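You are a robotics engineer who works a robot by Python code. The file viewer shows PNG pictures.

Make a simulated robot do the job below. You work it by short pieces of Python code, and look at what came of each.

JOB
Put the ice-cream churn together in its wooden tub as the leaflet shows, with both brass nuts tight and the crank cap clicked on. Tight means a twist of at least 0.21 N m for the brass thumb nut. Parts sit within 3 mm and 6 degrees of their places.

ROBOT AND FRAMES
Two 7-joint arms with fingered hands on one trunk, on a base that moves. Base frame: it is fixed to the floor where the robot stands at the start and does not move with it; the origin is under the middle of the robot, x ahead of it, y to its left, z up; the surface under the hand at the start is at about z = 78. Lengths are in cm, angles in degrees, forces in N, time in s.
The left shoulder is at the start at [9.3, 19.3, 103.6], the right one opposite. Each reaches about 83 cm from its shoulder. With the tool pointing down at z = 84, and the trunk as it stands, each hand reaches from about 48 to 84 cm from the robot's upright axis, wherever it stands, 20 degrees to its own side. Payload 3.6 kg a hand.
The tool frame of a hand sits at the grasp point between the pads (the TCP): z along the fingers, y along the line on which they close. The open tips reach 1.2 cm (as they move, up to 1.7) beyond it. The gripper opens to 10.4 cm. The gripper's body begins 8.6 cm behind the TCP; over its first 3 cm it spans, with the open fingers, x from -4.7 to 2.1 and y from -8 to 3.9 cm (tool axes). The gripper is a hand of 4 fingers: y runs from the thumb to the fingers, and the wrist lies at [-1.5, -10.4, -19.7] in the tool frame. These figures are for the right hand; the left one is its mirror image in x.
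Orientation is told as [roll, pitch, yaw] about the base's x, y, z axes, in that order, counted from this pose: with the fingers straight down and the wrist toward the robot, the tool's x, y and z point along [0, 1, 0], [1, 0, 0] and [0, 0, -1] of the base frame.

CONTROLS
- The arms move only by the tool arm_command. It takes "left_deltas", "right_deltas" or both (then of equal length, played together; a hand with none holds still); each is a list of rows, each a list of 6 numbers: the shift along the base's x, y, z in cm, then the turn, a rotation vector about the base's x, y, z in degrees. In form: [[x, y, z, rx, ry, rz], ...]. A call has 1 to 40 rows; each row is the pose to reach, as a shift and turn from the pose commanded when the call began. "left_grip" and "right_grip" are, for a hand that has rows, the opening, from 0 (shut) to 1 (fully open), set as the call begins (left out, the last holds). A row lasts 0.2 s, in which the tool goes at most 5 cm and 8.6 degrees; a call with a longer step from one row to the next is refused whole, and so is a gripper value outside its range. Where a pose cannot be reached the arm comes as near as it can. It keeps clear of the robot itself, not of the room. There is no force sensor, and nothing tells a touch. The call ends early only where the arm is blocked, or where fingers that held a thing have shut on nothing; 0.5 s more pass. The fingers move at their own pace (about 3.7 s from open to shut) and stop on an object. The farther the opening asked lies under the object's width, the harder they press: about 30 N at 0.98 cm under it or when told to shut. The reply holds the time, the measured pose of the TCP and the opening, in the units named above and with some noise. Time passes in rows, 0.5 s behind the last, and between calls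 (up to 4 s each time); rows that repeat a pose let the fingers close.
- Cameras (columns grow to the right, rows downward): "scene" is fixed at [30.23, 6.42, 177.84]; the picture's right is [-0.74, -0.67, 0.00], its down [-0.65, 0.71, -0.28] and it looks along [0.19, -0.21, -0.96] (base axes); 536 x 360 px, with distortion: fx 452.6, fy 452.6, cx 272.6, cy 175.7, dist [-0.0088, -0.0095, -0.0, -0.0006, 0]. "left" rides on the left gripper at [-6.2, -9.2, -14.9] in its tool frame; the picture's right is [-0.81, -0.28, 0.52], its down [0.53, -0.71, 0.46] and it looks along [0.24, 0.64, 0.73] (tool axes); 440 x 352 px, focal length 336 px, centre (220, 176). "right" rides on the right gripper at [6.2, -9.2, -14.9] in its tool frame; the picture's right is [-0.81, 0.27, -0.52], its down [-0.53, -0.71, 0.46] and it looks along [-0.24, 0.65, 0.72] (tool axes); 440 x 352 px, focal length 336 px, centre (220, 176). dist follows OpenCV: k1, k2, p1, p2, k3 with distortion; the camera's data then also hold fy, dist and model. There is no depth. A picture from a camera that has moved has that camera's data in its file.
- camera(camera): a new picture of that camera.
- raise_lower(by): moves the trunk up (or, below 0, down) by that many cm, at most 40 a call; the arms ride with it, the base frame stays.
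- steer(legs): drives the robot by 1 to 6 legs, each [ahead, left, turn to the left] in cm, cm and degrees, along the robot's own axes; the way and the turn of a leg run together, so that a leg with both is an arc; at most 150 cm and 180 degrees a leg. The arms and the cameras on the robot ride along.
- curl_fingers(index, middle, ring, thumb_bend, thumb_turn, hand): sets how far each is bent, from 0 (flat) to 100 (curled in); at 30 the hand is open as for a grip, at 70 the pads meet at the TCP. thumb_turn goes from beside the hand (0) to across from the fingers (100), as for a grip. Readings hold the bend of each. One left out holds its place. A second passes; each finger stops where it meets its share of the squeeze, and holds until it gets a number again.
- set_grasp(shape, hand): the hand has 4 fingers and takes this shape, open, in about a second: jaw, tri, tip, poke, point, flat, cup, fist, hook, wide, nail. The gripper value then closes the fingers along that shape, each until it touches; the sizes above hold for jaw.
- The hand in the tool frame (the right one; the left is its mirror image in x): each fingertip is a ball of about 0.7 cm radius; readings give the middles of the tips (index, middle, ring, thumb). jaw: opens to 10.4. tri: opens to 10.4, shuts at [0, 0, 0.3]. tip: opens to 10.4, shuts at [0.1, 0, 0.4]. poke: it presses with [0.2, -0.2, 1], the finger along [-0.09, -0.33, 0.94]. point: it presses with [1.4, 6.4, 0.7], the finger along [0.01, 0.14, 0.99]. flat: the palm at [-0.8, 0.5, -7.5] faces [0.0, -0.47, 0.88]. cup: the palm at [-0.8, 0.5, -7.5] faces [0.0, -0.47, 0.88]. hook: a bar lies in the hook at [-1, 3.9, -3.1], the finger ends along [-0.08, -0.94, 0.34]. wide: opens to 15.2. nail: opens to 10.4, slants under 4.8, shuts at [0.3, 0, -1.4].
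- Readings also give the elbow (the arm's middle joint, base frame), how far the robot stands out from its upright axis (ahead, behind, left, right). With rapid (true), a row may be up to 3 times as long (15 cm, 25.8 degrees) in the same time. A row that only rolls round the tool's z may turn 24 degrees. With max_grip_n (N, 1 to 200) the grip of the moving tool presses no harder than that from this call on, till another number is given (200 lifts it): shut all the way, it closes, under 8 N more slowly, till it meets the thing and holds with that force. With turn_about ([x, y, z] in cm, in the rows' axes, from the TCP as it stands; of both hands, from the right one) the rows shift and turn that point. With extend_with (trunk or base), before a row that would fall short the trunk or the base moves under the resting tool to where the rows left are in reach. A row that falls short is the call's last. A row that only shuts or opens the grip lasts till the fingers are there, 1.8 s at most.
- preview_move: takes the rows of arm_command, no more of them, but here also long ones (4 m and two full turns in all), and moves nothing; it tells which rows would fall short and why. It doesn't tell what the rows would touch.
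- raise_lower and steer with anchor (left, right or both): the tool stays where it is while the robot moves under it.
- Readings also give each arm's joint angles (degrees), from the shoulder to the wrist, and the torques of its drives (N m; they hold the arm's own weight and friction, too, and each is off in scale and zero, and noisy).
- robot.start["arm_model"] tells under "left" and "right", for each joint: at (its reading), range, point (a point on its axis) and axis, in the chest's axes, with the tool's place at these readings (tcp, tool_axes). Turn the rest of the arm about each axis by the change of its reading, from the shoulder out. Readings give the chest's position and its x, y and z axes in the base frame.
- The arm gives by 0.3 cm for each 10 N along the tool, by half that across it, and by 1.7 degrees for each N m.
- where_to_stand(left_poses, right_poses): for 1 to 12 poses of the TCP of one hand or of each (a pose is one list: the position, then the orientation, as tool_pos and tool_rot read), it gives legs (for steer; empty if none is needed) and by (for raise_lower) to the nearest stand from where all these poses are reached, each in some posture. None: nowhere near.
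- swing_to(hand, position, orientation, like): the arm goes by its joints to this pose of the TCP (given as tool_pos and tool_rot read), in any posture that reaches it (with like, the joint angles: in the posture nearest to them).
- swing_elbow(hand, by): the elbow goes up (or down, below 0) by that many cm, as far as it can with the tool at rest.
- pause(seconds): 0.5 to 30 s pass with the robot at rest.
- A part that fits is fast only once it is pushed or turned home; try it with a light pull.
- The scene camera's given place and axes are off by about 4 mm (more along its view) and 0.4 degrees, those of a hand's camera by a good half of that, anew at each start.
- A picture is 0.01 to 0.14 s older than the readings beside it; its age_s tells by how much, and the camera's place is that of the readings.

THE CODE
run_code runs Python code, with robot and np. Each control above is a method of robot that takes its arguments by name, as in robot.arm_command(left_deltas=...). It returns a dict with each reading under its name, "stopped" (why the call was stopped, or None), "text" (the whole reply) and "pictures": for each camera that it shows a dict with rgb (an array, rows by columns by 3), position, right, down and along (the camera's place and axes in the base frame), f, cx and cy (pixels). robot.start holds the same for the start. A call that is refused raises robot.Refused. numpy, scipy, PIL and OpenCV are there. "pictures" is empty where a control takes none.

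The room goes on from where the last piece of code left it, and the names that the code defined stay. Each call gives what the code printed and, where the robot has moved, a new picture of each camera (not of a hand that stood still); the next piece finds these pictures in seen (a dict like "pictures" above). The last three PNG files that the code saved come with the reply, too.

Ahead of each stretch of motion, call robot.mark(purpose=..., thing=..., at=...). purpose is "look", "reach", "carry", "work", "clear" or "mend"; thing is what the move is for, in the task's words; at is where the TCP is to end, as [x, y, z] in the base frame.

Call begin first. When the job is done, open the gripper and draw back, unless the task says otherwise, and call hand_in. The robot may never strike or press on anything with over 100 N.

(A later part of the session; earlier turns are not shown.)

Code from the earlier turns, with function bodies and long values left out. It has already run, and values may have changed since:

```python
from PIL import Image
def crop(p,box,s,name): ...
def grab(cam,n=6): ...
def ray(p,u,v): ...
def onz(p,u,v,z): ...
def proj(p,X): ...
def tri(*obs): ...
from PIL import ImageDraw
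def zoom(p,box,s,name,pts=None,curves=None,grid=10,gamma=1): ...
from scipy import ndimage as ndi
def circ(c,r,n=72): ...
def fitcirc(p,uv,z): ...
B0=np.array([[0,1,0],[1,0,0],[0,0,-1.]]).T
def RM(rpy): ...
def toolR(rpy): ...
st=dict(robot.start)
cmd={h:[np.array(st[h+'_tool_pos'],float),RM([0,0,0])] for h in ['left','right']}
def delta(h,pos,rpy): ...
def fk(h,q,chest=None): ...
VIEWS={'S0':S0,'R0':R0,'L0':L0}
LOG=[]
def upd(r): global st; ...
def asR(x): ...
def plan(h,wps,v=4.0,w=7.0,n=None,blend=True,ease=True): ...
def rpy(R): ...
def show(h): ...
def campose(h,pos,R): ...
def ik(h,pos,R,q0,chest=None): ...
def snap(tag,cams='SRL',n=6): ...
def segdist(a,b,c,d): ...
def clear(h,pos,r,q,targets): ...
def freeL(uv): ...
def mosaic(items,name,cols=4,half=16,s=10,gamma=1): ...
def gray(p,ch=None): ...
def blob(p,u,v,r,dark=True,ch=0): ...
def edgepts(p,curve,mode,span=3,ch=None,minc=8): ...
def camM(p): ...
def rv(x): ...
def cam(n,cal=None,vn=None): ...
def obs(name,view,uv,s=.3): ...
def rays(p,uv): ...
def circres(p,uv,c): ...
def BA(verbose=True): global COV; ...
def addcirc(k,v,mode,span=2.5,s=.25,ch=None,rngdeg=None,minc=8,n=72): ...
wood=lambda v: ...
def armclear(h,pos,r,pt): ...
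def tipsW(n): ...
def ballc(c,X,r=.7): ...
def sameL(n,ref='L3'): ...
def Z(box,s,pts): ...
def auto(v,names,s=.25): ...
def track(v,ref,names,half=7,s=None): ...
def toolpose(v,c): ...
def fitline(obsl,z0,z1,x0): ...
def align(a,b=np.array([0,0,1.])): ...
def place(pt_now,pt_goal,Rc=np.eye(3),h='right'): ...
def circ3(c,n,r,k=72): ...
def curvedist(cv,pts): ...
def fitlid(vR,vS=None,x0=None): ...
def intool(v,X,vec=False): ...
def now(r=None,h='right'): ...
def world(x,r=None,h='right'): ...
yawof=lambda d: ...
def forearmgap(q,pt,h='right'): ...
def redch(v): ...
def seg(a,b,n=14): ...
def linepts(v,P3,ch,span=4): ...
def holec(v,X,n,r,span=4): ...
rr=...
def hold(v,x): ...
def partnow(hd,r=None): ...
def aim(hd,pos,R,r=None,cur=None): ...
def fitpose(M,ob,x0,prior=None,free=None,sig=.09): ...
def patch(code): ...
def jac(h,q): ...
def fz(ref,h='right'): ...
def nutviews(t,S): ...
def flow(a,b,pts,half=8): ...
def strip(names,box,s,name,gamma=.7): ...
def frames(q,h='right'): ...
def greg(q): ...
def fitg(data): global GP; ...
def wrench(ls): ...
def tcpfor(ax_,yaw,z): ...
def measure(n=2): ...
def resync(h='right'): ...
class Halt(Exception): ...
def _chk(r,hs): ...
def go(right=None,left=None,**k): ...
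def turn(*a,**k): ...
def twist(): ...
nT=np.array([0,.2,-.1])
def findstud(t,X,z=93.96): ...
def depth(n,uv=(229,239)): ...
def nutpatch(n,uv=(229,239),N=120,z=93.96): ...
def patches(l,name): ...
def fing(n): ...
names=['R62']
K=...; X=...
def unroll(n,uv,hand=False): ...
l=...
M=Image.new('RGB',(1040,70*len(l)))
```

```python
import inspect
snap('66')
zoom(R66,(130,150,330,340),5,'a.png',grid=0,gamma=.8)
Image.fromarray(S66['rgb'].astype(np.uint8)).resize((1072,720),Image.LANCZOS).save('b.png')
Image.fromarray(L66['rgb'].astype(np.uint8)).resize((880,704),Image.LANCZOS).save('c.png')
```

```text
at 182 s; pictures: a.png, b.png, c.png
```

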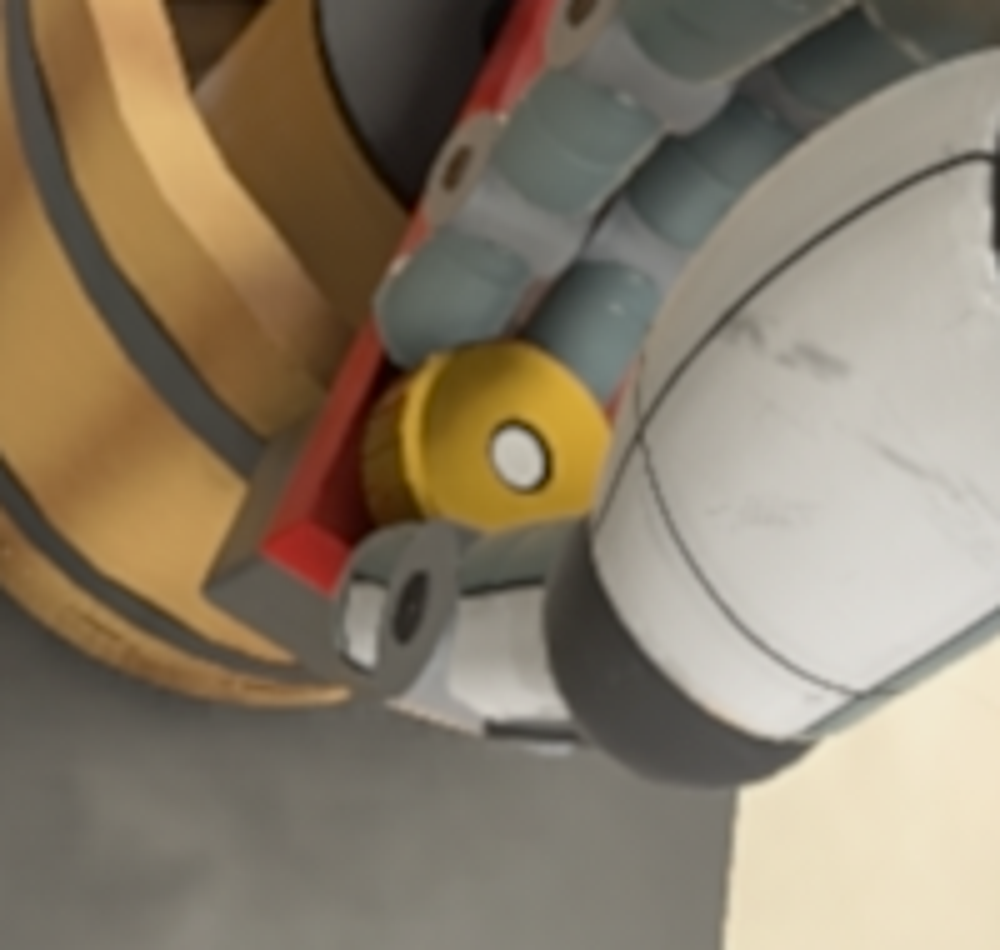

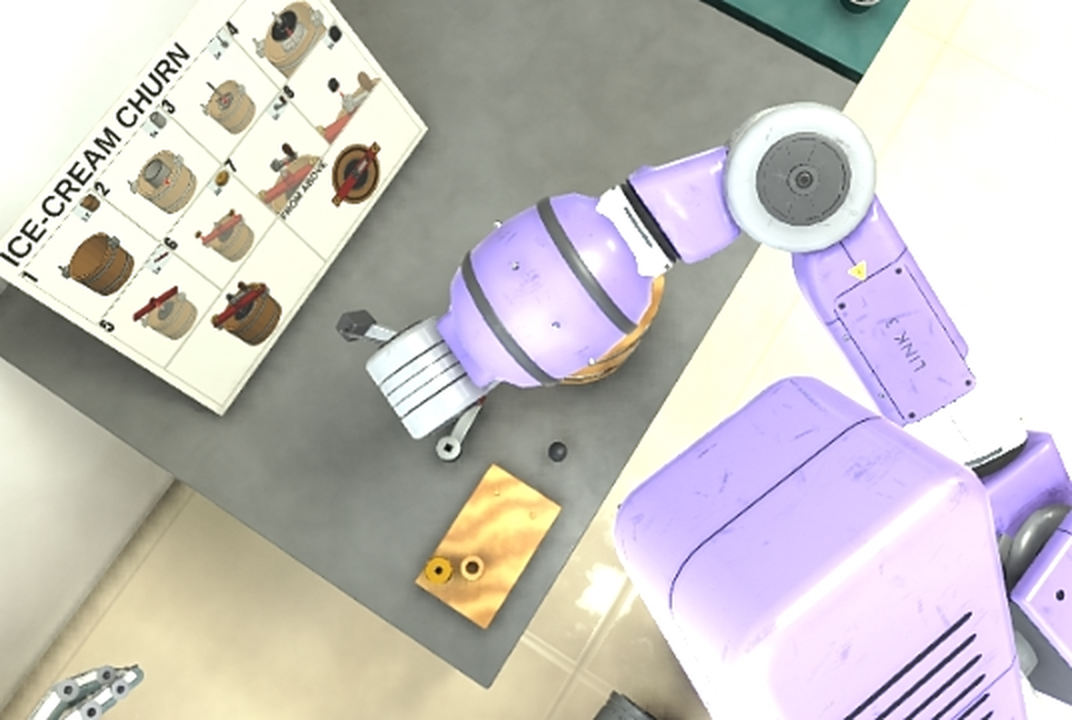

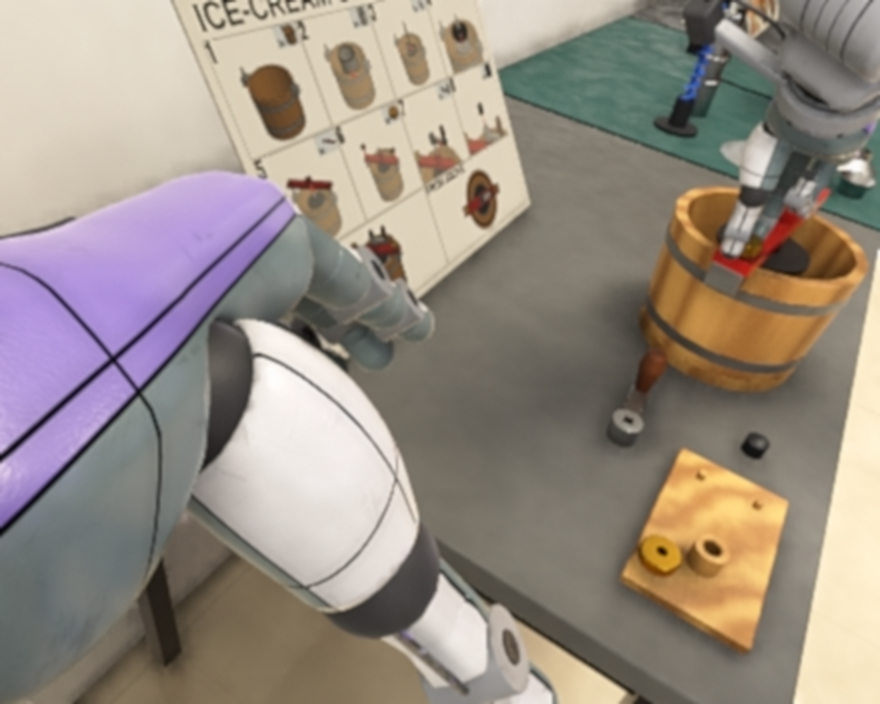

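```python
import io,contextlib
def wq(ls):
    with contextlib.redirect_stdout(io.StringIO()): return wrench(ls)
np.set_printoptions(linewidth=200)
for i,l in enumerate(LOG):
    if l.get('clock',0)>105 and 'right_fingertips' in l:
        t=np.array(l['right_fingertips']);w=wq([l])
        print(i,l['clock'],np.round(l['right_tool_pos'],2),round(l['right_tool_rot'][2]),'op',l['right_opening'],[int(b) for b in l['right_bend']],t[[0,1,3]].round(2).tolist(),'F',w[:3].round(1),'Mz',round(w[5],2),'t7',l['right_joint torques'][6], 'STOP' if l.get('stopped') else '')
print(LOG[-1]['text'])
```

```text
-0.03 
55 117.7 [ 49.35 -14.13  94.08] -137 op 1.91 [64, 62, 100, 62, 100] [[0.92, 1.5, 0.27], [-0.86, 1.67, 0.43], [0.05, -1.69, 0.34]] F [ 2.3 -2.9 -1.5] Mz 0.02 t7 -0.05 
56 120.3 [ 48.94 -13.8   93.86] 68 op 1.9 [65, 63, 100, 62, 100] [[0.9, 1.43, 0.29], [-0.91, 1.68, 0.3], [0.0, -1.8, 0.23]] F [-3.2  0.7  1.6] Mz 0.08 t7 -0.04 
57 121.7 [ 49.02 -13.77  94.  ] 68 op 4.37 [53, 53, 96, 53, 100] [[0.93, 2.84, 0.47], [-0.95, 2.87, 0.39], [0.0, -3.04, 0.32]] F [ 0.6 -0.4 -0.3] Mz -0.02 t7 0.04 
58 125.7 [ 49.01 -13.86  94.07] 43 op 4.37 [53, 53, 95, 54, 100] [[0.93, 2.84, 0.47], [-0.95, 2.87, 0.39], [0.0, -3.04, 0.32]] F [-0.2 -0.2 -0.3] Mz 0.05 t7 0.06 
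59 127.6 [ 48.99 -13.87  94.03] 43 op 1.95 [63, 63, 99, 62, 100] [[0.85, 1.61, 0.46], [-0.85, 1.67, 0.44], [-0.06, -1.82, 0.29]] F [-0.7 -1.5  0.1] Mz 0.04 t7 0.09 
60 129.5 [ 49.25 -13.67  94.08] -37 op 1.87 [64, 62, 100, 63, 100] [[0.92, 1.6, 0.29], [-0.92, 1.7, 0.4], [-0.13, -1.77, 0.32]] F [-2.1 -2.7 -0.3] Mz 0.07 t7 0.18 
61 131.4 [ 49.28 -13.88  94.01] -117 op 1.88 [64, 63, 100, 62, 100] [[0.92, 1.6, 0.29], [-0.94, 1.71, 0.39], [-0.13, -1.77, 0.32]] F [-3.7  0.8 -0.3] Mz 0.08 t7 0.2 
62 133.1 [ 49.1  -13.91  93.89] 163 op 1.96 [63, 63, 100, 62, 100] [[0.8, 1.53, 0.3], [-0.94, 1.71, 0.39], [-0.04, -1.87, 0.27]] F [-1.3  1.   2. ] Mz 0.04 t7 0.05 
63 134.9 [ 48.99 -13.97  93.75] 83 op 1.9 [64, 63, 100, 62, 100] [[0.8, 1.53, 0.3], [-0.86, 1.7, 0.38], [-0.06, -1.77, 0.36]] F [ 1.2  1.5 -1.3] Mz -0.08 t7 -0.01 
64 136.4 [ 48.98 -14.    93.77] 83 op 4.39 [53, 53, 95, 53, 100] [[0.72, 2.93, 0.43], [-0.93, 2.83, 0.38], [0.04, -3.02, 0.32]] F [-0.1  0.1 -0.3] Mz 0.01 t7 0.02 
65 140.2 [ 49.04 -13.91  93.91] 43 op 4.38 [53, 53, 95, 53, 100] [[0.9, 2.87, 0.39], [-0.93, 2.83, 0.38], [0.04, -3.02, 0.32]] F [ 1.1  0.5 -0.8] Mz -0.04 t7 -0.01 
66 141.9 [ 48.98 -13.82  93.91] 43 op 2.11 [63, 62, 98, 62, 100] [[0.84, 1.54, 0.46], [-0.91, 1.78, 0.42], [0.16, -1.68, 0.23]] F [-1.   1.7 -0.9] Mz -0.05 t7 -0.09 
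67 144.0 [ 49.4  -13.61  94.08] -65 op 1.72 [65, 62, 100, 62, 100] [[0.9, 1.4, 0.4], [-0.73, 1.72, 0.39], [-0.08, -1.85, 0.31]] F [ 0.1  0.7 -0.3] Mz 0.19 t7 0.16 
68 145.1 [ 49.61 -13.71  93.86] -90 op 1.64 [66, 62, 100, 62, 100] [[0.99, 1.24, 0.25], [-1.07, 1.79, 0.41], [0.08, -1.52, 0.23]] F [ 3.4  0.9 -0.6] Mz 0.15 t7 0.04 
69 145.6 [ 49.61 -13.71  93.86] -90 op 1.64 [66, 62, 100, 62, 100] [[0.99, 1.24, 0.25], [-1.07, 1.79, 0.41], [0.08, -1.52, 0.23]] F [ 3.  1. -0.] Mz 0.08 t7 -0.02 
70 146.1 [ 49.61 -13.71  93.86] -90 op 1.66 [66, 62, 100, 62, 100] [[0.99, 1.24, 0.25], [-1.07, 1.79, 0.41], [0.08, -1.52, 0.23]] F [ 3.1  0.5 -0.6] Mz 0.1 t7 -0.02 
71 147.2 [ 49.66 -14.06  93.86] -135 op 1.57 [68, 61, 100, 62, 100] [[1.05, 1.05, 0.33], [-1.24, 1.86, 0.35], [-0.61, -1.66, 0.19]] F [ 6.4 -4.  -0.1] Mz 0.18 t7 -0.09 
72 147.7 [ 49.41 -13.97  93.97] -135 op 1.64 [65, 61, 100, 62, 100] [[1.03, 1.43, 0.35], [-0.61, 1.8, 0.33], [-0.4, -1.68, 0.21]] F [-0.6 -0.9 -0.3] Mz 0.06 t7 0.04 
73 148.8 [ 49.12 -14.08  93.63] -180 op 1.4 [71, 71, 100, 77, 97] [[0.75, 0.69, 0.2], [-0.79, 0.68, -0.05], [1.08, 0.35, -0.5]] F [-6.7 -0.9 -1.5] Mz 0.02 t7 -0.04 
74 149.6 [ 49.27 -13.96  93.89] -180 op 0.59 [67, 71, 100, 72, 100] [[0.77, 1.1, 0.38], [-1.0, 0.34, 0.07], [0.74, 0.54, -0.28]] F [-6.   1.  -1.8] Mz 0.02 t7 0.03 
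75 150.5 [ 49.1  -14.01  93.79] 180 op 0.41 [70, 72, 100, 70, 100] [[1.0, 0.69, 0.22], [-0.78, 0.38, 0.12], [0.25, 0.44, -0.3]] F [-5.   0.1 -1. ] Mz 0.12 t7 0.09 STOP
76 156.3 [ 50.77 -13.73  95.45] 20 op 4.31 [53, 53, 95, 53, 100] [[0.9, 2.9, 0.35], [-0.87, 2.92, 0.37], [-0.03, -3.03, 0.37]] F [ 0.7  0.4 -1.2] Mz -0.06 t7 -0.03 
77 158.3 [ 53.2  -11.15  94.06] 35 op 4.31 [53, 53, 95, 53, 100] [[0.9, 2.9, 0.35], [-0.87, 2.92, 0.37], [-0.03, -3.03, 0.37]] F [-0.4 -0.   0.8] Mz 0.06 t7 0.06 
78 159.0 [ 53.83 -11.1   93.88] 35 op 2.86 [59, 60, 95, 58, 100] [[0.88, 2.09, 0.4], [-0.92, 2.09, 0.45], [-0.1, -2.39, 0.3]] F [0.3 0.2 0.2] Mz 0.01 t7 0.01 
79 162.1 [ 48.93 -14.08  93.96] 35 op 0.0 [70, 71, 95, 71, 100] [[0.84, 0.73, 0.36], [-0.9, 0.29, 0.36], [0.04, -0.7, 0.25]] F [ 0.8 -0.2  1.5] Mz 0.13 t7 0.12 
80 163.2 [ 48.97 -14.17  95.92] 35 op 0.0 [71, 72, 100, 70, 100] [[0.98, 0.48, 0.18], [-0.91, 0.06, 0.3], [0.08, -0.27, 0.19]] F [ 0.2  0.2 -0.2] Mz 0.04 t7 0.04 
81 165.1 [ 50.34 -10.56  96.04] 40 op 4.3 [53, 53, 95, 54, 100] [[0.87, 2.94, 0.46], [-0.9, 2.96, 0.39], [0.06, -3.06, 0.3]] F [ 0.5  0.5 -0.3] Mz -0.05 t7 -0.04 
82 166.2 [ 49.95 -10.6   93.84] 40 op 4.3 [53, 53, 95, 54, 100] [[0.87, 2.94, 0.46], [-0.9, 2.96, 0.39], [0.06, -3.06, 0.3]] F [-0.6 -0.2  0.5] Mz 0.03 t7 0.04 
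83 167.9 [ 49.99 -10.56  93.86] 39 op 2.21 [64, 61, 99, 60, 99] [[0.89, 1.44, 0.44], [-0.94, 1.92, 0.35], [0.43, -1.89, 0.27]] F [ 1.2  2.8 -0.5] Mz -0.12 t7 -0.16 
84 169.2 [50.3  -9.89 93.83] -20 op 1.44 [71, 67, 100, 64, 99] [[0.73, 0.7, 0.19], [-0.93, 1.13, 0.29], [0.82, -0.59, 0.01]] F [ 5.   9.6 -1.2] Mz 0.02 t7 -0.37 
85 171.0 [50.54 -9.25 95.97] -20 op 2.07 [62, 62, 95, 62, 100] [[0.92, 1.71, 0.34], [-0.77, 1.72, 0.4], [0.01, -1.81, 0.29]] F [ 0.9  0.1 -0.9] Mz -0.02 t7 -0.03 
86 172.6 [ 49.18 -10.84  95.61] 10 op 4.03 [55, 55, 95, 55, 100] [[0.9, 2.66, 0.38], [-0.77, 2.75, 0.38], [0.0, -2.88, 0.28]] F [ 0.3  0.1 -0.1] Mz 0.0 t7 0.02 
87 173.5 [ 49.5  -10.91  93.92] 10 op 4.03 [55, 55, 95, 55, 100] [[0.9, 2.66, 0.38], [-0.77, 2.75, 0.38], [0.0, -2.88, 0.28]] F [-0.6  0.2  0.1] Mz 0.11 t7 0.09 
88 175.0 [ 49.24 -11.1   93.8 ] 10 op 2.29 [63, 66, 100, 62, 100] [[0.84, 1.7, 0.27], [-0.83, 1.41, 0.19], [-0.04, -1.89, 0.21]] F [-2.  -0.7 -0.7] Mz -0.06 t7 0.01 
89 176.2 [ 49.36 -10.82  94.01] -10 op 2.25 [64, 64, 100, 62, 100] [[1.01, 1.56, 0.29], [-0.88, 1.54, 0.26], [-0.22, -1.99, 0.3]] F [-3.5  0.3 -0.2] Mz 0.16 t7 0.19 
90 176.7 [ 49.35 -10.8   94.01] -10 op 2.25 [64, 64, 100, 62, 100] [[0.82, 1.6, 0.34], [-0.88, 1.54, 0.26], [-0.13, -1.87, 0.23]] F [-3.6  0.5  0.4] Mz 0.11 t7 0.14 
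91 178.0 [ 49.44 -10.81  93.72] -35 op 2.19 [64, 64, 100, 61, 100] [[0.9, 1.48, 0.26], [-0.95, 1.58, 0.25], [0.06, -1.99, 0.21]] F [-4.7 -0.3 -0.6] Mz 0.21 t7 0.33 
92 178.5 [ 49.45 -10.82  93.72] -35 op 2.22 [64, 64, 100, 61, 100] [[0.9, 1.48, 0.26], [-0.95, 1.58, 0.25], [0.06, -1.99, 0.21]] F [-5.   0.2 -0. ] Mz 0.11 t7 0.25 
93 179.7 [ 49.72 -10.49  93.78] -60 op 2.08 [65, 62, 100, 61, 100] [[0.94, 1.5, 0.34], [-0.85, 1.81, 0.38], [-0.05, -1.93, 0.31]] F [3.6 2.8 1.2] Mz 0.18 t7 0.0 
94 180.2 [ 49.47 -10.65  93.83] -60 op 2.03 [64, 62, 100, 62, 100] [[0.83, 1.5, 0.41], [-0.9, 1.8, 0.37], [0.1, -1.87, 0.26]] F [0.8 1.  2. ] Mz 0.09 t7 0.03 
95 181.4 [ 49.65 -10.65  93.76] -85 op 2.1 [65, 61, 100, 62, 100] [[0.92, 1.36, 0.25], [-0.9, 1.8, 0.37], [0.01, -1.78, 0.28]] F [ 3.5 -0.   3.2] Mz 0.24 t7 0.03 
96 181.9 [ 49.64 -10.64  93.77] -85 op 2.02 [64, 61, 100, 62, 100] [[0.78, 1.46, 0.4], [-0.98, 1.95, 0.38], [0.01, -1.78, 0.28]] F [ 4.  -0.2  3.1] Mz 0.15 t7 -0.05 
clock: 181.9
left_tool_pos: [45.1, 33.91, 104.08]
left_tool_rot: [-42.7, -4.8, -31.0]
left_opening: 10.36
left_shape: jaw
left_bend: [30.0, 30.0, 30.0, 30.0, 97.0]
left_fingertips: [[-0.58, 5.82, 0.34], [1.07, 5.85, 0.32], [2.77, 5.97, 0.03], [-0.04, -5.94, 0.21]]
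left_joint angles: [76.9, 78.7, -26.8, 85.1, 133.4, -84.1, -11.2]
left_joint torques: [8.45, 8.78, 6.53, 0.59, 0.86, 0.45, -0.03]
left_elbow: [14.82, 49.61, 108.21]
right_tool_pos: [49.64, -10.64, 93.77]
right_tool_rot: [0.5, 0.1, -85.1]
right_opening: 2.02
right_shape: tri
right_bend: [64.0, 61.0, 100.0, 62.0, 100.0]
right_fingertips: [[0.78, 1.46, 0.4], [-0.98, 1.95, 0.38], [-2.57, -0.39, -6.59], [0.01, -1.78, 0.28]]
right_joint angles: [146.2, 16.4, -117.0, 98.6, -82.1, 102.9, -21.1]
right_joint torques: [13.29, 1.01, 4.97, -1.3, 0.78, 0.64, -0.05]
right_elbow: [36.18, -25.84, 122.88]
trunk travel left (down, up): [-34.8, 18.8]
robot x, y, heading: [-0.33, 0.37, 0.0]
stands out: [56.5, 27.4, 60.6, 32.3]
chest position: [6.16, 0.03, 112.59]
chest axes: [[0.8504, 0.0, -0.5261], [0.0, 1.0, -0.0001], [0.5261, 0.0, 0.8504]]
at 182 s; pictures: none, as the robot has not moved
```

```python
X0=findstud('66',[49.2,-11.0]);print(depth('R66',proj(cam('R66'),X0)))
T=cmd['right'][1]@B0
tgt=cmd['right'][0]+T@np.array([-0.55,0.03,0])+[0,0,.16]
robot.mark(purpose='work',thing='brass nut',at=[float(x) for x in tgt])
go([(None,None)],right_grip=0.29,quiet=True)
go([(tgt,None)])
X=findstud('67',X0)
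zoom(R67,(130,150,330,340),5,'a.png',grid=0,gamma=.8)
```

```text
[233.1 241. ] [ 49.21 -11.02  93.96] [-0.47  0.31 -0.18]
(0.051, -0.008)
["right joints allow a turn about the tool's z of: [210.0, -130.0]"]
right cmd [ 49.16 -10.72  93.92] [  0.   0. -85.] | read [49.04, -10.73, 94.0] [0.4, 0.1, -85.1] open 3.1 bend [60.0, 56.0, 100.0, 59.0, 100.0]
   q [146.5, 16.9, -116.7, 100.4, -81.6, 103.0, -20.0] tau [14.67, 0.96, 5.69, -2.64, -0.26, 0.67, -0.01] tips [[0.8, 2.05, 0.25], [-0.8, 2.54, 0.41], [-2.57, -0.39, -6.59], [-0.02, -2.34, 0.35]]
["right joints allow a turn about the tool's z of: [210.0, -130.0]"]
[220.8 234.9] [ 49.21 -11.1   93.96] [0.25 0.36 0.01]
at 184 s; pictures: scene, right, a.png
```

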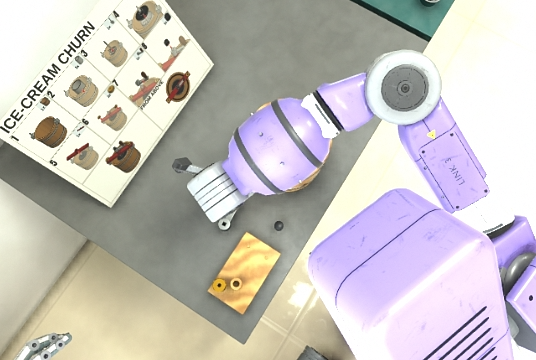

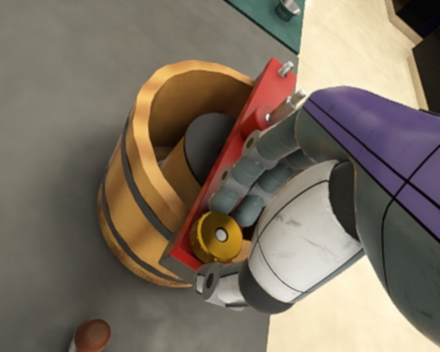

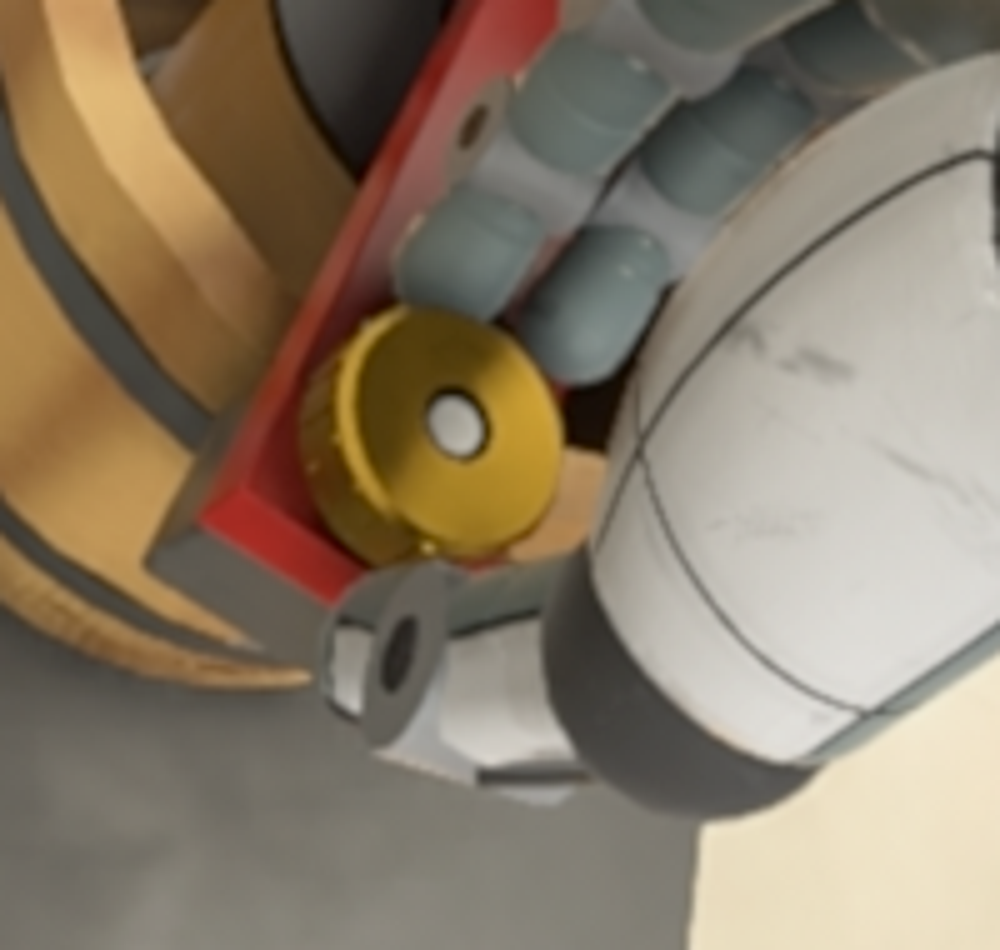

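```python
def fcen():
    t=np.array(st['right_fingertips'])[[0,1,3],:2];A=2*(t[1:]-t[0]);b=(t[1:]**2).sum(1)-(t[0]**2).sum();c=np.linalg.solve(A,b);return c.round(2),round(float(np.linalg.norm(t[0]-c)),2)
go([(None,None)],right_grip=0.12,max_grip_n=28)
print(fcen());wrench(LOG[-1:])
X=findstud('68',X)
zoom(R68,(130,150,330,340),5,'a.png',grid=0,gamma=.8)
```

```text
right cmd [ 49.16 -10.72  93.92] [  0.   0. -85.] | read [48.82, -10.84, 93.87] [0.4, 0.1, -85.2] open 1.59 bend [61.0, 66.0, 99.0, 63.0, 100.0]
   q [146.5, 16.9, -116.7, 100.5, -81.6, 103.1, -19.9] tau [15.47, 1.23, 5.68, -3.32, -0.87, 0.58, 0.05] tips [[0.89, 1.73, 0.31], [-0.87, 1.33, 0.34], [-2.49, -0.75, -6.08], [-0.27, -1.67, 0.32]]
["right joints allow a turn about the tool's z of: [210.0, -130.0]"]
(array([0.35, 0.01]), 1.8)
on hand F,M [-2.59  0.18 -0.18 -0.02 -0.01 -0.06] +- [0.49 0.59 0.9  0.07 0.07 0.07]
[220.  234.4] [ 49.15 -11.1   93.96] [ 0.33  0.32 -0.05]
at 185 s; pictures: scene, right, a.png
```

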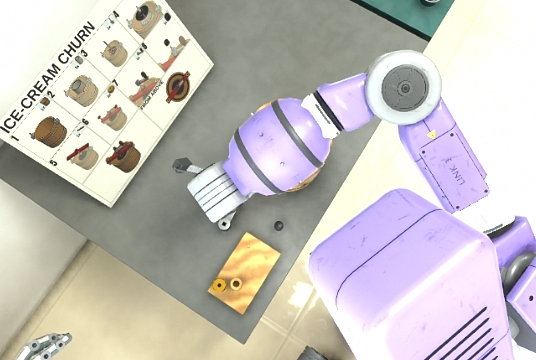

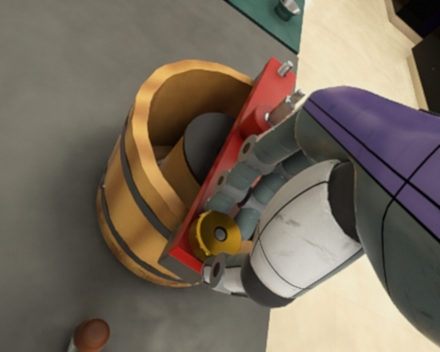

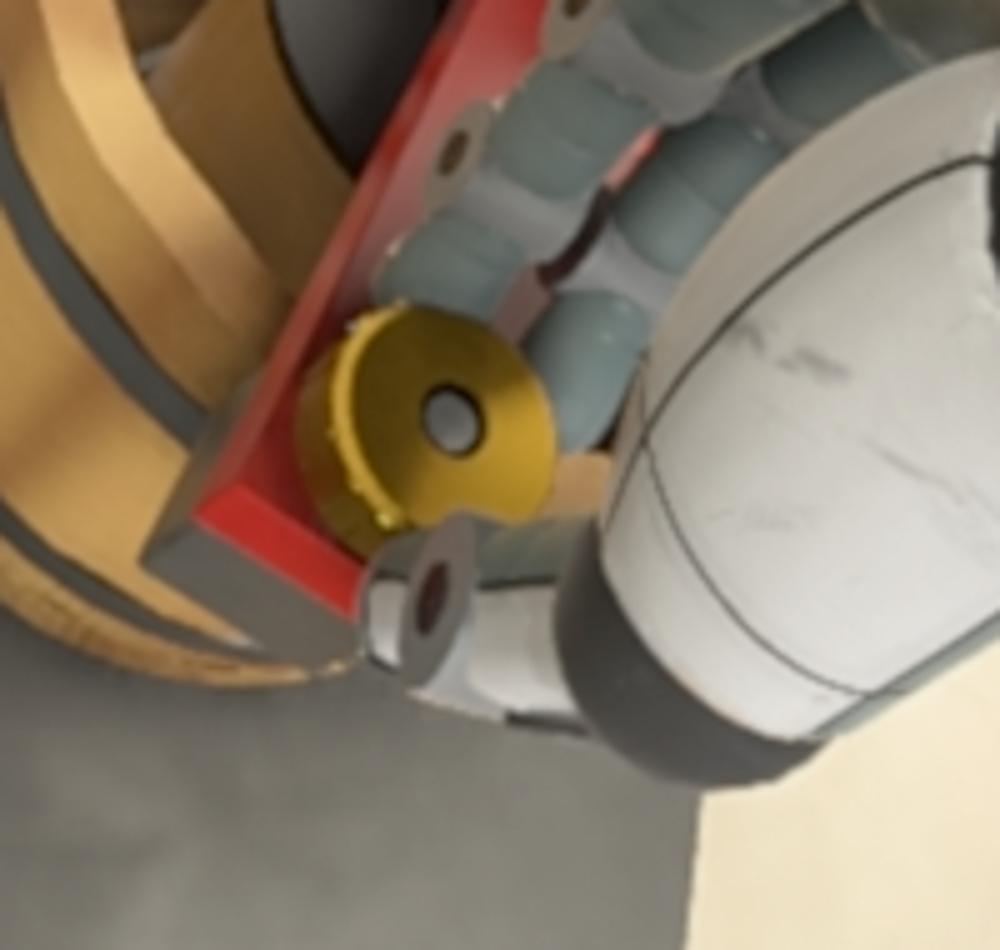

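```python
turn(-10,[.3,.2,-.1],step=10)
print(fcen());wrench(LOG[-1:])
X=findstud('69',X)
zoom(R69,(130,150,330,340),5,'a.png',grid=0,gamma=.8)
ims=[unroll(n,proj(cam(n),X)) for n in('R66','R67','R68','R69')]
M=Image.new('RGB',(ims[0].width,sum(i.height+3 for i in ims)))
for k,i in enumerate(ims): M.paste(i,(0,k*(i.height+3)))
M.save('b.png')
```

```text
right cmd [ 49.19 -10.67  93.92] [  0.   0. -95.] | read [48.98, -10.67, 93.98] [0.4, 0.1, -94.9] open 1.75 bend [62.0, 65.0, 100.0, 62.0, 100.0]
   q [145.3, 15.6, -116.5, 95.5, -77.2, 105.3, -14.0] tau [15.51, 0.79, 5.37, -3.18, -0.57, 0.73, 0.17] tips [[0.96, 1.66, 0.33], [-0.89, 1.46, 0.22], [-2.45, -0.51, -6.61], [-0.31, -1.75, 0.24]]
["right joints allow a turn about the tool's z of: [200.0, -140.0]"]
(array([0.2, 0. ]), 1.82)
on hand F,M [-1.64  0.4  -0.05  0.   -0.    0.12] +- [0.47 0.6  0.88 0.07 0.07 0.07]
[221.7 235.4] [ 49.17 -11.06  93.96] [0.2  0.36 0.  ]
at 186 s; pictures: scene, right, a.png, b.png
```

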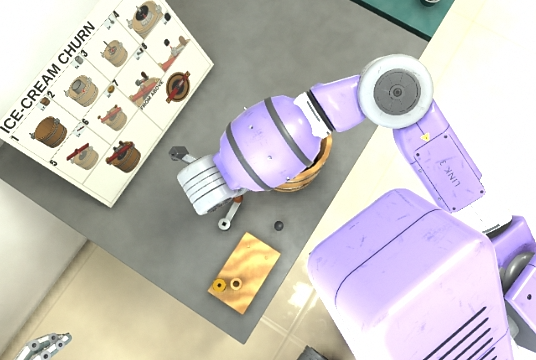

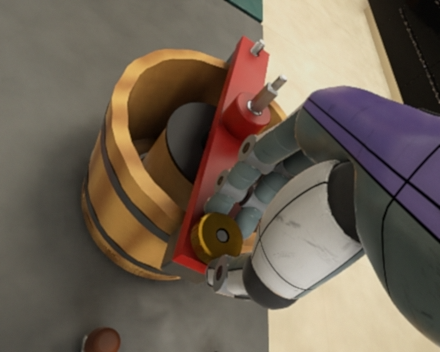

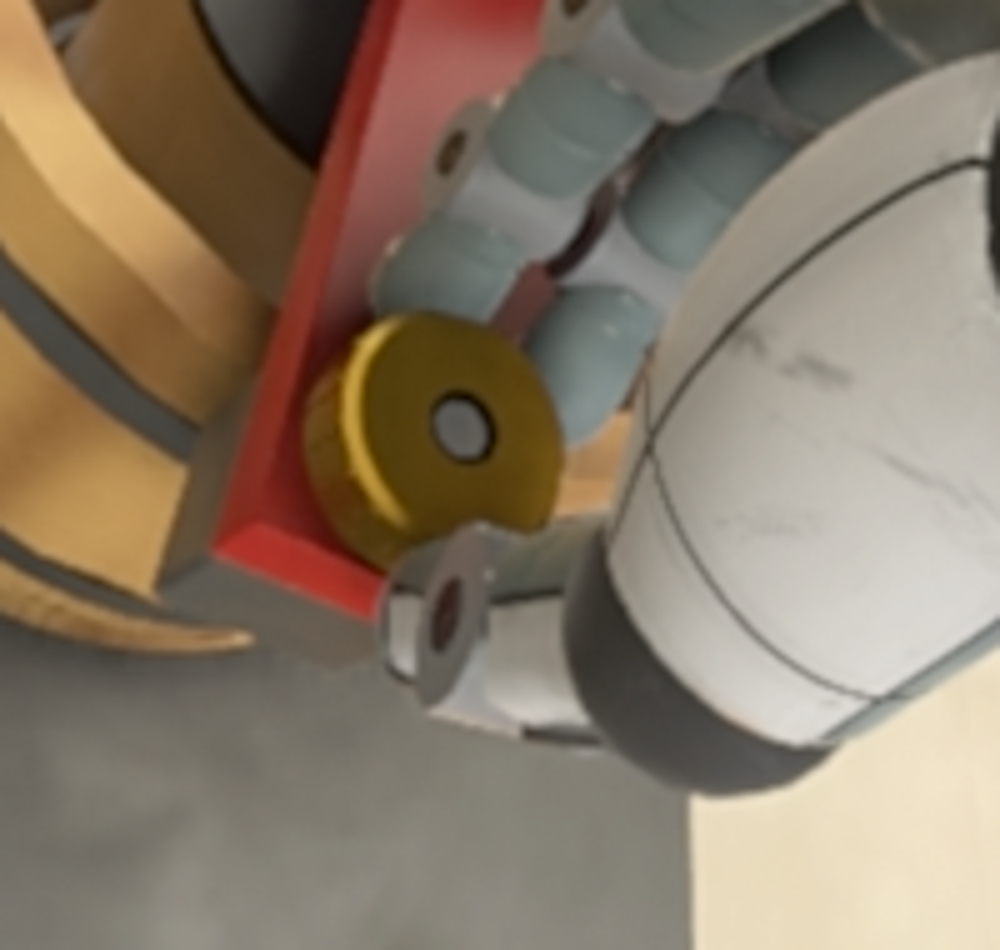

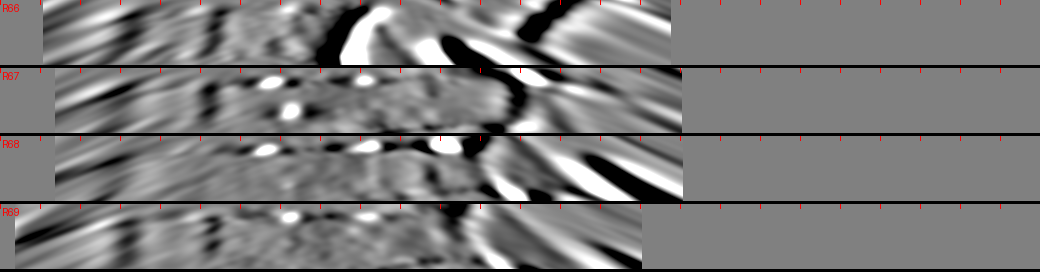

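```python
r=turn(-23.5,[.15,.2,-.1],step=24)
print(fcen());wrench(LOG[-1:]);print('age',r['pictures']['right'].get('age_s'))
X=findstud('70',X)
zoom(R70,(130,150,330,340),5,'a.png',grid=0,gamma=.8)
ims=[unroll(n,proj(cam(n),X)) for n in('R66','R67','R69','R70')]
M=Image.new('RGB',(ims[0].width,sum(i.height+3 for i in ims)))
for k,i in enumerate(ims): M.paste(i,(0,k*(i.height+3)))
M.save('b.png')
rr=robot.camera(camera='right');print(rr.keys(),rr['text'][:300])
```

```text
right cmd [ 49.29 -10.64  93.92] [   0.     0.  -118.5] | read [48.97, -10.26, 93.91] [0.2, -0.1, -118.1] open 1.71 bend [61.0, 69.0, 100.0, 63.0, 100.0]
   q [145.3, 11.7, -120.9, 84.2, -63.2, 106.0, -0.7] tau [16.64, 1.76, 4.66, -4.8, -1.51, 0.52, 0.37] tips [[0.93, 1.77, 0.37], [-0.99, 1.11, 0.2], [-2.54, -0.47, -6.59], [-0.39, -1.51, 0.16]]
["right joints allow a turn about the tool's z of: [170.0, -170.0]"]
(array([0.44, 0.06]), 1.78)
on hand F,M [-6.49  1.89 -0.17  0.01  0.    0.16] +- [0.49 0.58 0.87 0.07 0.07 0.07]
Traceback (most recent call last):
  File "code93", line 3, in <module>
    print(fcen());wrench(LOG[-1:]);print('age',r['pictures']['right'].get('age_s'))
                                               ~~~~~~~~~~~~~^^^^^^^^^
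KeyError: 'right'
at 186 s; pictures: scene, right
```

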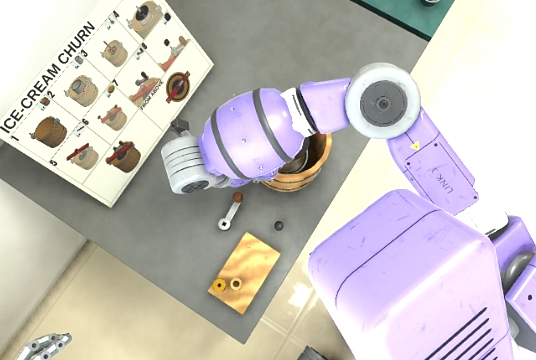

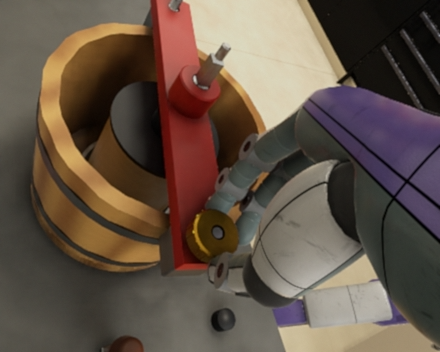

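```python
X=findstud('70',X)
zoom(R70,(130,150,330,340),5,'a.png',grid=0,gamma=.8)
ims=[unroll(n,proj(cam(n),X)) for n in('R66','R67','R69','R70')]
names=[n for n in VIEWS if n[0]=='R' and n[1:].isdigit() and 49<=int(n[1:])<=65]
print(names)
for n in names:
    try:
        ims.append(unroll(n,(229,239)));print(n,np.round(VIEWS[n]['read'][0],2),VIEWS[n]['read'][1],VIEWS[n]['tips'][[0,1,3],:2].tolist(),depth(n))
    except Exception as e: print(n,e)
M=Image.new('RGB',(ims[0].width,sum(i.height+3 for i in ims)))
for k,i in enumerate(ims): M.paste(i,(0,k*(i.height+3)))
M.save('b.png')
rr=robot.camera(camera='right');print(rr.keys(),rr['text'][:300])
```

```text
[217.3 232.5] [ 49.27 -10.89  93.96] [ 0.53  0.32 -0.07]
['R49', 'R50', 'R51', 'R52', 'R53', 'R54', 'R55', 'R56', 'R57', 'R58', 'R59', 'R60', 'R61', 'R62', 'R63', 'R64', 'R65']
R49 [ 49.61 -13.71  93.86] [ -0.2   0.  -90.2] [[0.99, 1.24], [-1.07, 1.79], [0.08, -1.52]] (0.029, 0.051)
R50 [ 49.66 -14.06  93.86] [   0.    -0.4 -134.9] [[1.05, 1.05], [-1.24, 1.86], [-0.61, -1.66]] (0.051, -0.006)
R51 operands could not be broadcast together with shapes (0,) (48,2) 
R52 operands could not be broadcast together with shapes (0,) (48,2) 
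R53 [ 53.2  -11.15  94.06] [ 0.1  0.3 34.9] [[0.9, 2.9], [-0.87, 2.92], [-0.03, -3.03]] (0.064, -0.004)
R54 operands could not be broadcast together with shapes (0,) (48,2) 
R55 operands could not be broadcast together with shapes (0,) (48,2) 
R56 [ 49.99 -10.56  93.86] [ 0.   0.4 39.3] [[0.89, 1.44], [-0.94, 1.92], [0.43, -1.89]] (0.05, -0.001)
R57 operands could not be broadcast together with shapes (0,) (48,2) 
R58 operands could not be broadcast together with shapes (0,) (48,2) 
R59 operands could not be broadcast together with shapes (0,) (48,2) 
R60 [ 49.5  -10.91  93.92] [0.  0.2 9.8] [[0.9, 2.66], [-0.77, 2.75], [0.0, -2.88]] (0.057, 0.002)
R61 [ 49.24 -11.1   93.8 ] [0.  0.2 9.8] [[0.84, 1.7], [-0.83, 1.41], [-0.04, -1.89]] (0.058, 0.003)
R62 [ 49.35 -10.8   94.01] [ 0.2  0.4 -9.9] [[0.82, 1.6], [-0.88, 1.54], [-0.13, -1.87]] (0.053, 0.006)
R63 [ 49.45 -10.82  93.72] [  0.1   0.2 -34.8] [[0.9, 1.48], [-0.95, 1.58], [0.06, -1.99]] (0.056, 0.002)
R64 [ 49.47 -10.65  93.83] [  0.2   0.2 -60.2] [[0.83, 1.5], [-0.9, 1.8], [0.1, -1.87]] (0.045, -0.005)
R65 [ 49.64 -10.64  93.77] [  0.5   0.1 -85.1] [[0.78, 1.46], [-0.98, 1.95], [0.01, -1.78]] (0.052, -0.007)
dict_keys(['stopped', 'text', 'taken', 'pictures']) taken
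at 186 s; pictures: a.png, b.png
```

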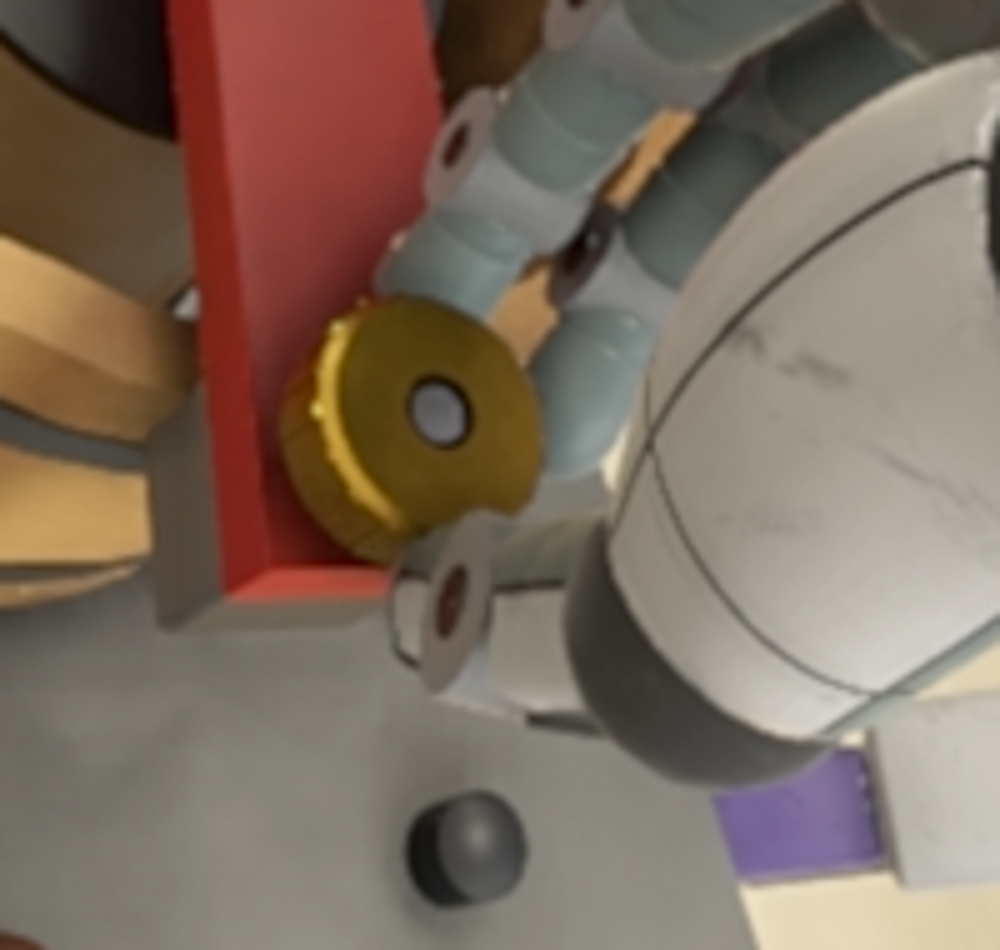

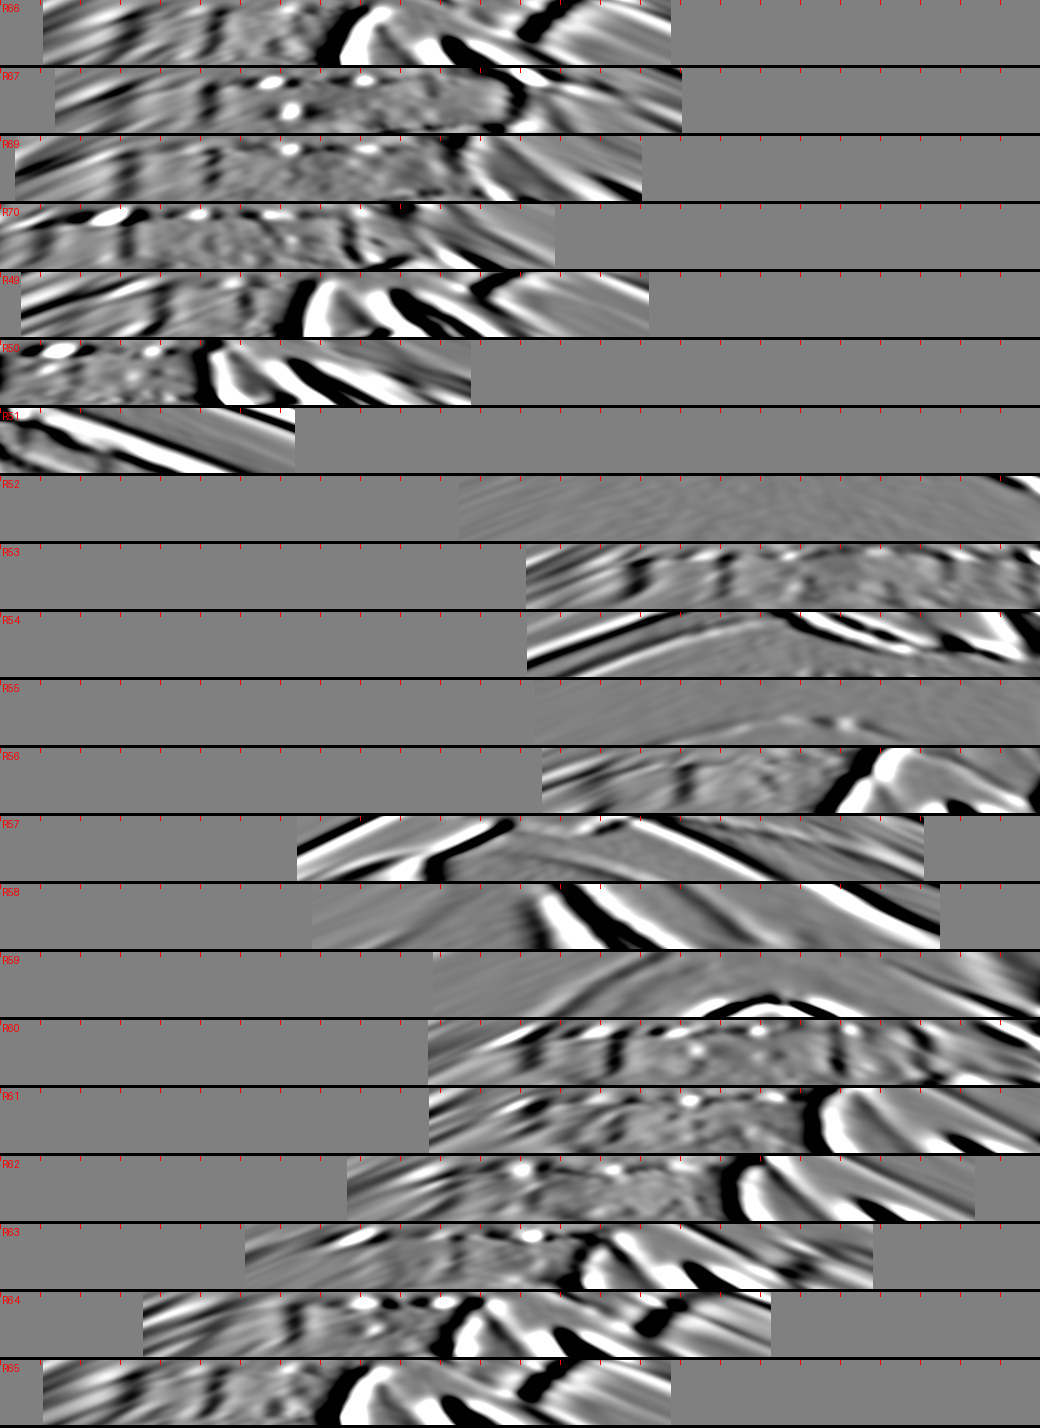

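```python
for n in('R66','R67','R68','R69','R70'): print(n,fing(n))
T=cmd['right'][1]@B0
go([(None,None)],right_grip=0.29,quiet=True)
X=findstud('71',X)
print(intool('R71',X), T.T@(X-cmd['right'][0]))
show('right')
```

```text
R66 [211.49 270.86 213.65 181.78]
R67 [209.16 280.29 224.09 174.93]
R68 [215.58 268.91 220.1  180.14]
R69 [218.48 272.3  219.72 180.06]
R70 [219.23 269.22 219.08 178.05]
["right joints allow a turn about the tool's z of: [170.0, -170.0]"]
[221.1 236.6] [ 49.2  -11.05  93.96] [ 0.23  0.24 -0.04]
[ 0.23  0.24 -0.04] [ 0.13  0.41 -0.04]
right cmd [ 49.29 -10.64  93.92] [   0.     0.  -118.5] | read [49.07, -10.75, 93.96] [0.4, 0.0, -118.4] open 3.1 bend [58.0, 59.0, 96.0, 57.0, 100.0]
   q [145.3, 11.9, -121.0, 84.0, -63.4, 106.0, -0.8] tau [15.64, 1.12, 5.48, -2.91, 0.01, 0.71, 0.01] tips [[0.94, 2.23, 0.38], [-0.94, 2.19, 0.37], [-2.51, -0.66, -5.59], [-0.07, -2.3, 0.22]]
at 188 s; pictures: scene, right
```

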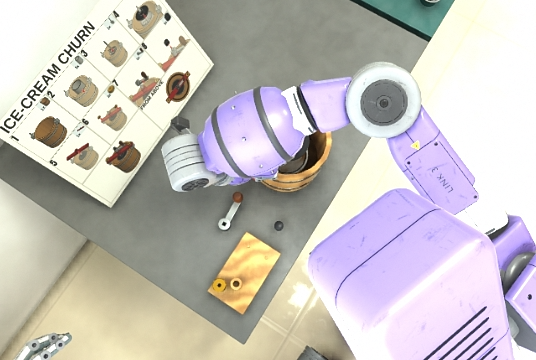

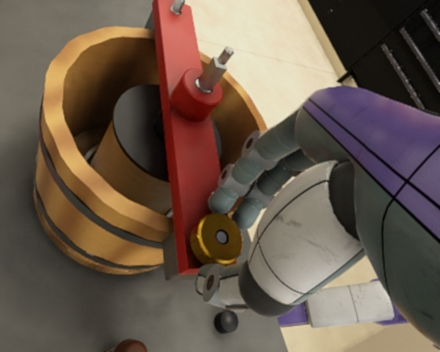

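```python
def rep(tag):
    global X
    w=wq(LOG[-1:]);T=cmd['right'][1]@B0
    X=findstud(tag,X)
    print('  tips',np.array(st['right_fingertips'])[[0,1,3]].tolist(),'op',st['right_opening'],fcen(),'Ftool',(T.T@w[:3]).round(1),'Mz %.2f'%w[5],'fing',fing('R'+tag))
go([(cmd['right'][0]+T@np.array([0.28,0,0]),None)],quiet=True)
rep('72')
if abs(intool('R72',X)[0]+.05)<.13:
    go([(None,None)],right_grip=0.12,max_grip_n=28,quiet=True)
    rep('73')
    xx=intool('R73',X)[0]
    turn(-12,[xx,.25,-.1],step=12)
    rep('74')
    zoom(R74,(130,150,330,340),5,'a.png',grid=0,gamma=.8)
```

```text
["right joints allow a turn about the tool's z of: [170.0, -170.0]"]
[224.6 238. ] [ 49.31 -10.92  93.96] [ 0.03  0.25 -0.09]
  tips [[0.94, 2.23, 0.38], [-0.94, 2.19, 0.37], [-0.07, -2.3, 0.22]] op 3.07 (array([0.05, 0.05]), 2.35) Ftool [-0.5 -0.8 -0.6] Mz -0.01 fing [209.6  281.95 222.43 173.1 ]
["right joints allow a turn about the tool's z of: [170.0, -170.0]"]
[224.  237.3] [ 49.3  -10.92  93.96] [ 0.07  0.27 -0.09]
  tips [[0.89, 1.65, 0.37], [-0.88, 1.5, 0.28], [0.04, -1.73, 0.37]] op 1.64 (array([0.13, 0.04]), 1.78) Ftool [-0.7 -0.5  0.8] Mz -0.05 fing [211.81 269.08 216.55 181.12]
right cmd [ 49.58 -10.79  93.92] [   0.     0.  -130.5] | read [49.52, -10.88, 93.94] [0.0, 0.2, -130.8] open 1.8 bend [64.0, 63.0, 100.0, 62.0, 100.0]
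   q [143.6, 11.8, -121.0, 77.9, -58.2, 107.6, 6.0] tau [15.78, 1.24, 5.65, -2.88, 0.11, 0.93, 0.03] tips [[0.88, 1.44, 0.42], [-0.9, 1.63, 0.39], [-2.47, -0.44, -6.58], [-0.39, -1.86, 0.13]]
["right joints allow a turn about the tool's z of: [160.0, -180.0]"]
[227.4 239.5] [ 49.2  -10.98  93.96] [-0.18  0.29 -0.04]
  tips [[0.88, 1.44, 0.42], [-0.9, 1.63, 0.39], [-0.39, -1.86, 0.13]] op 1.8 (array([-0.18, -0.05]), 1.83) Ftool [ 0.4 -0.5  0.6] Mz 0.03 fing [217.26 274.5  218.32 181.52]
at 190 s; pictures: scene, right, a.png
```

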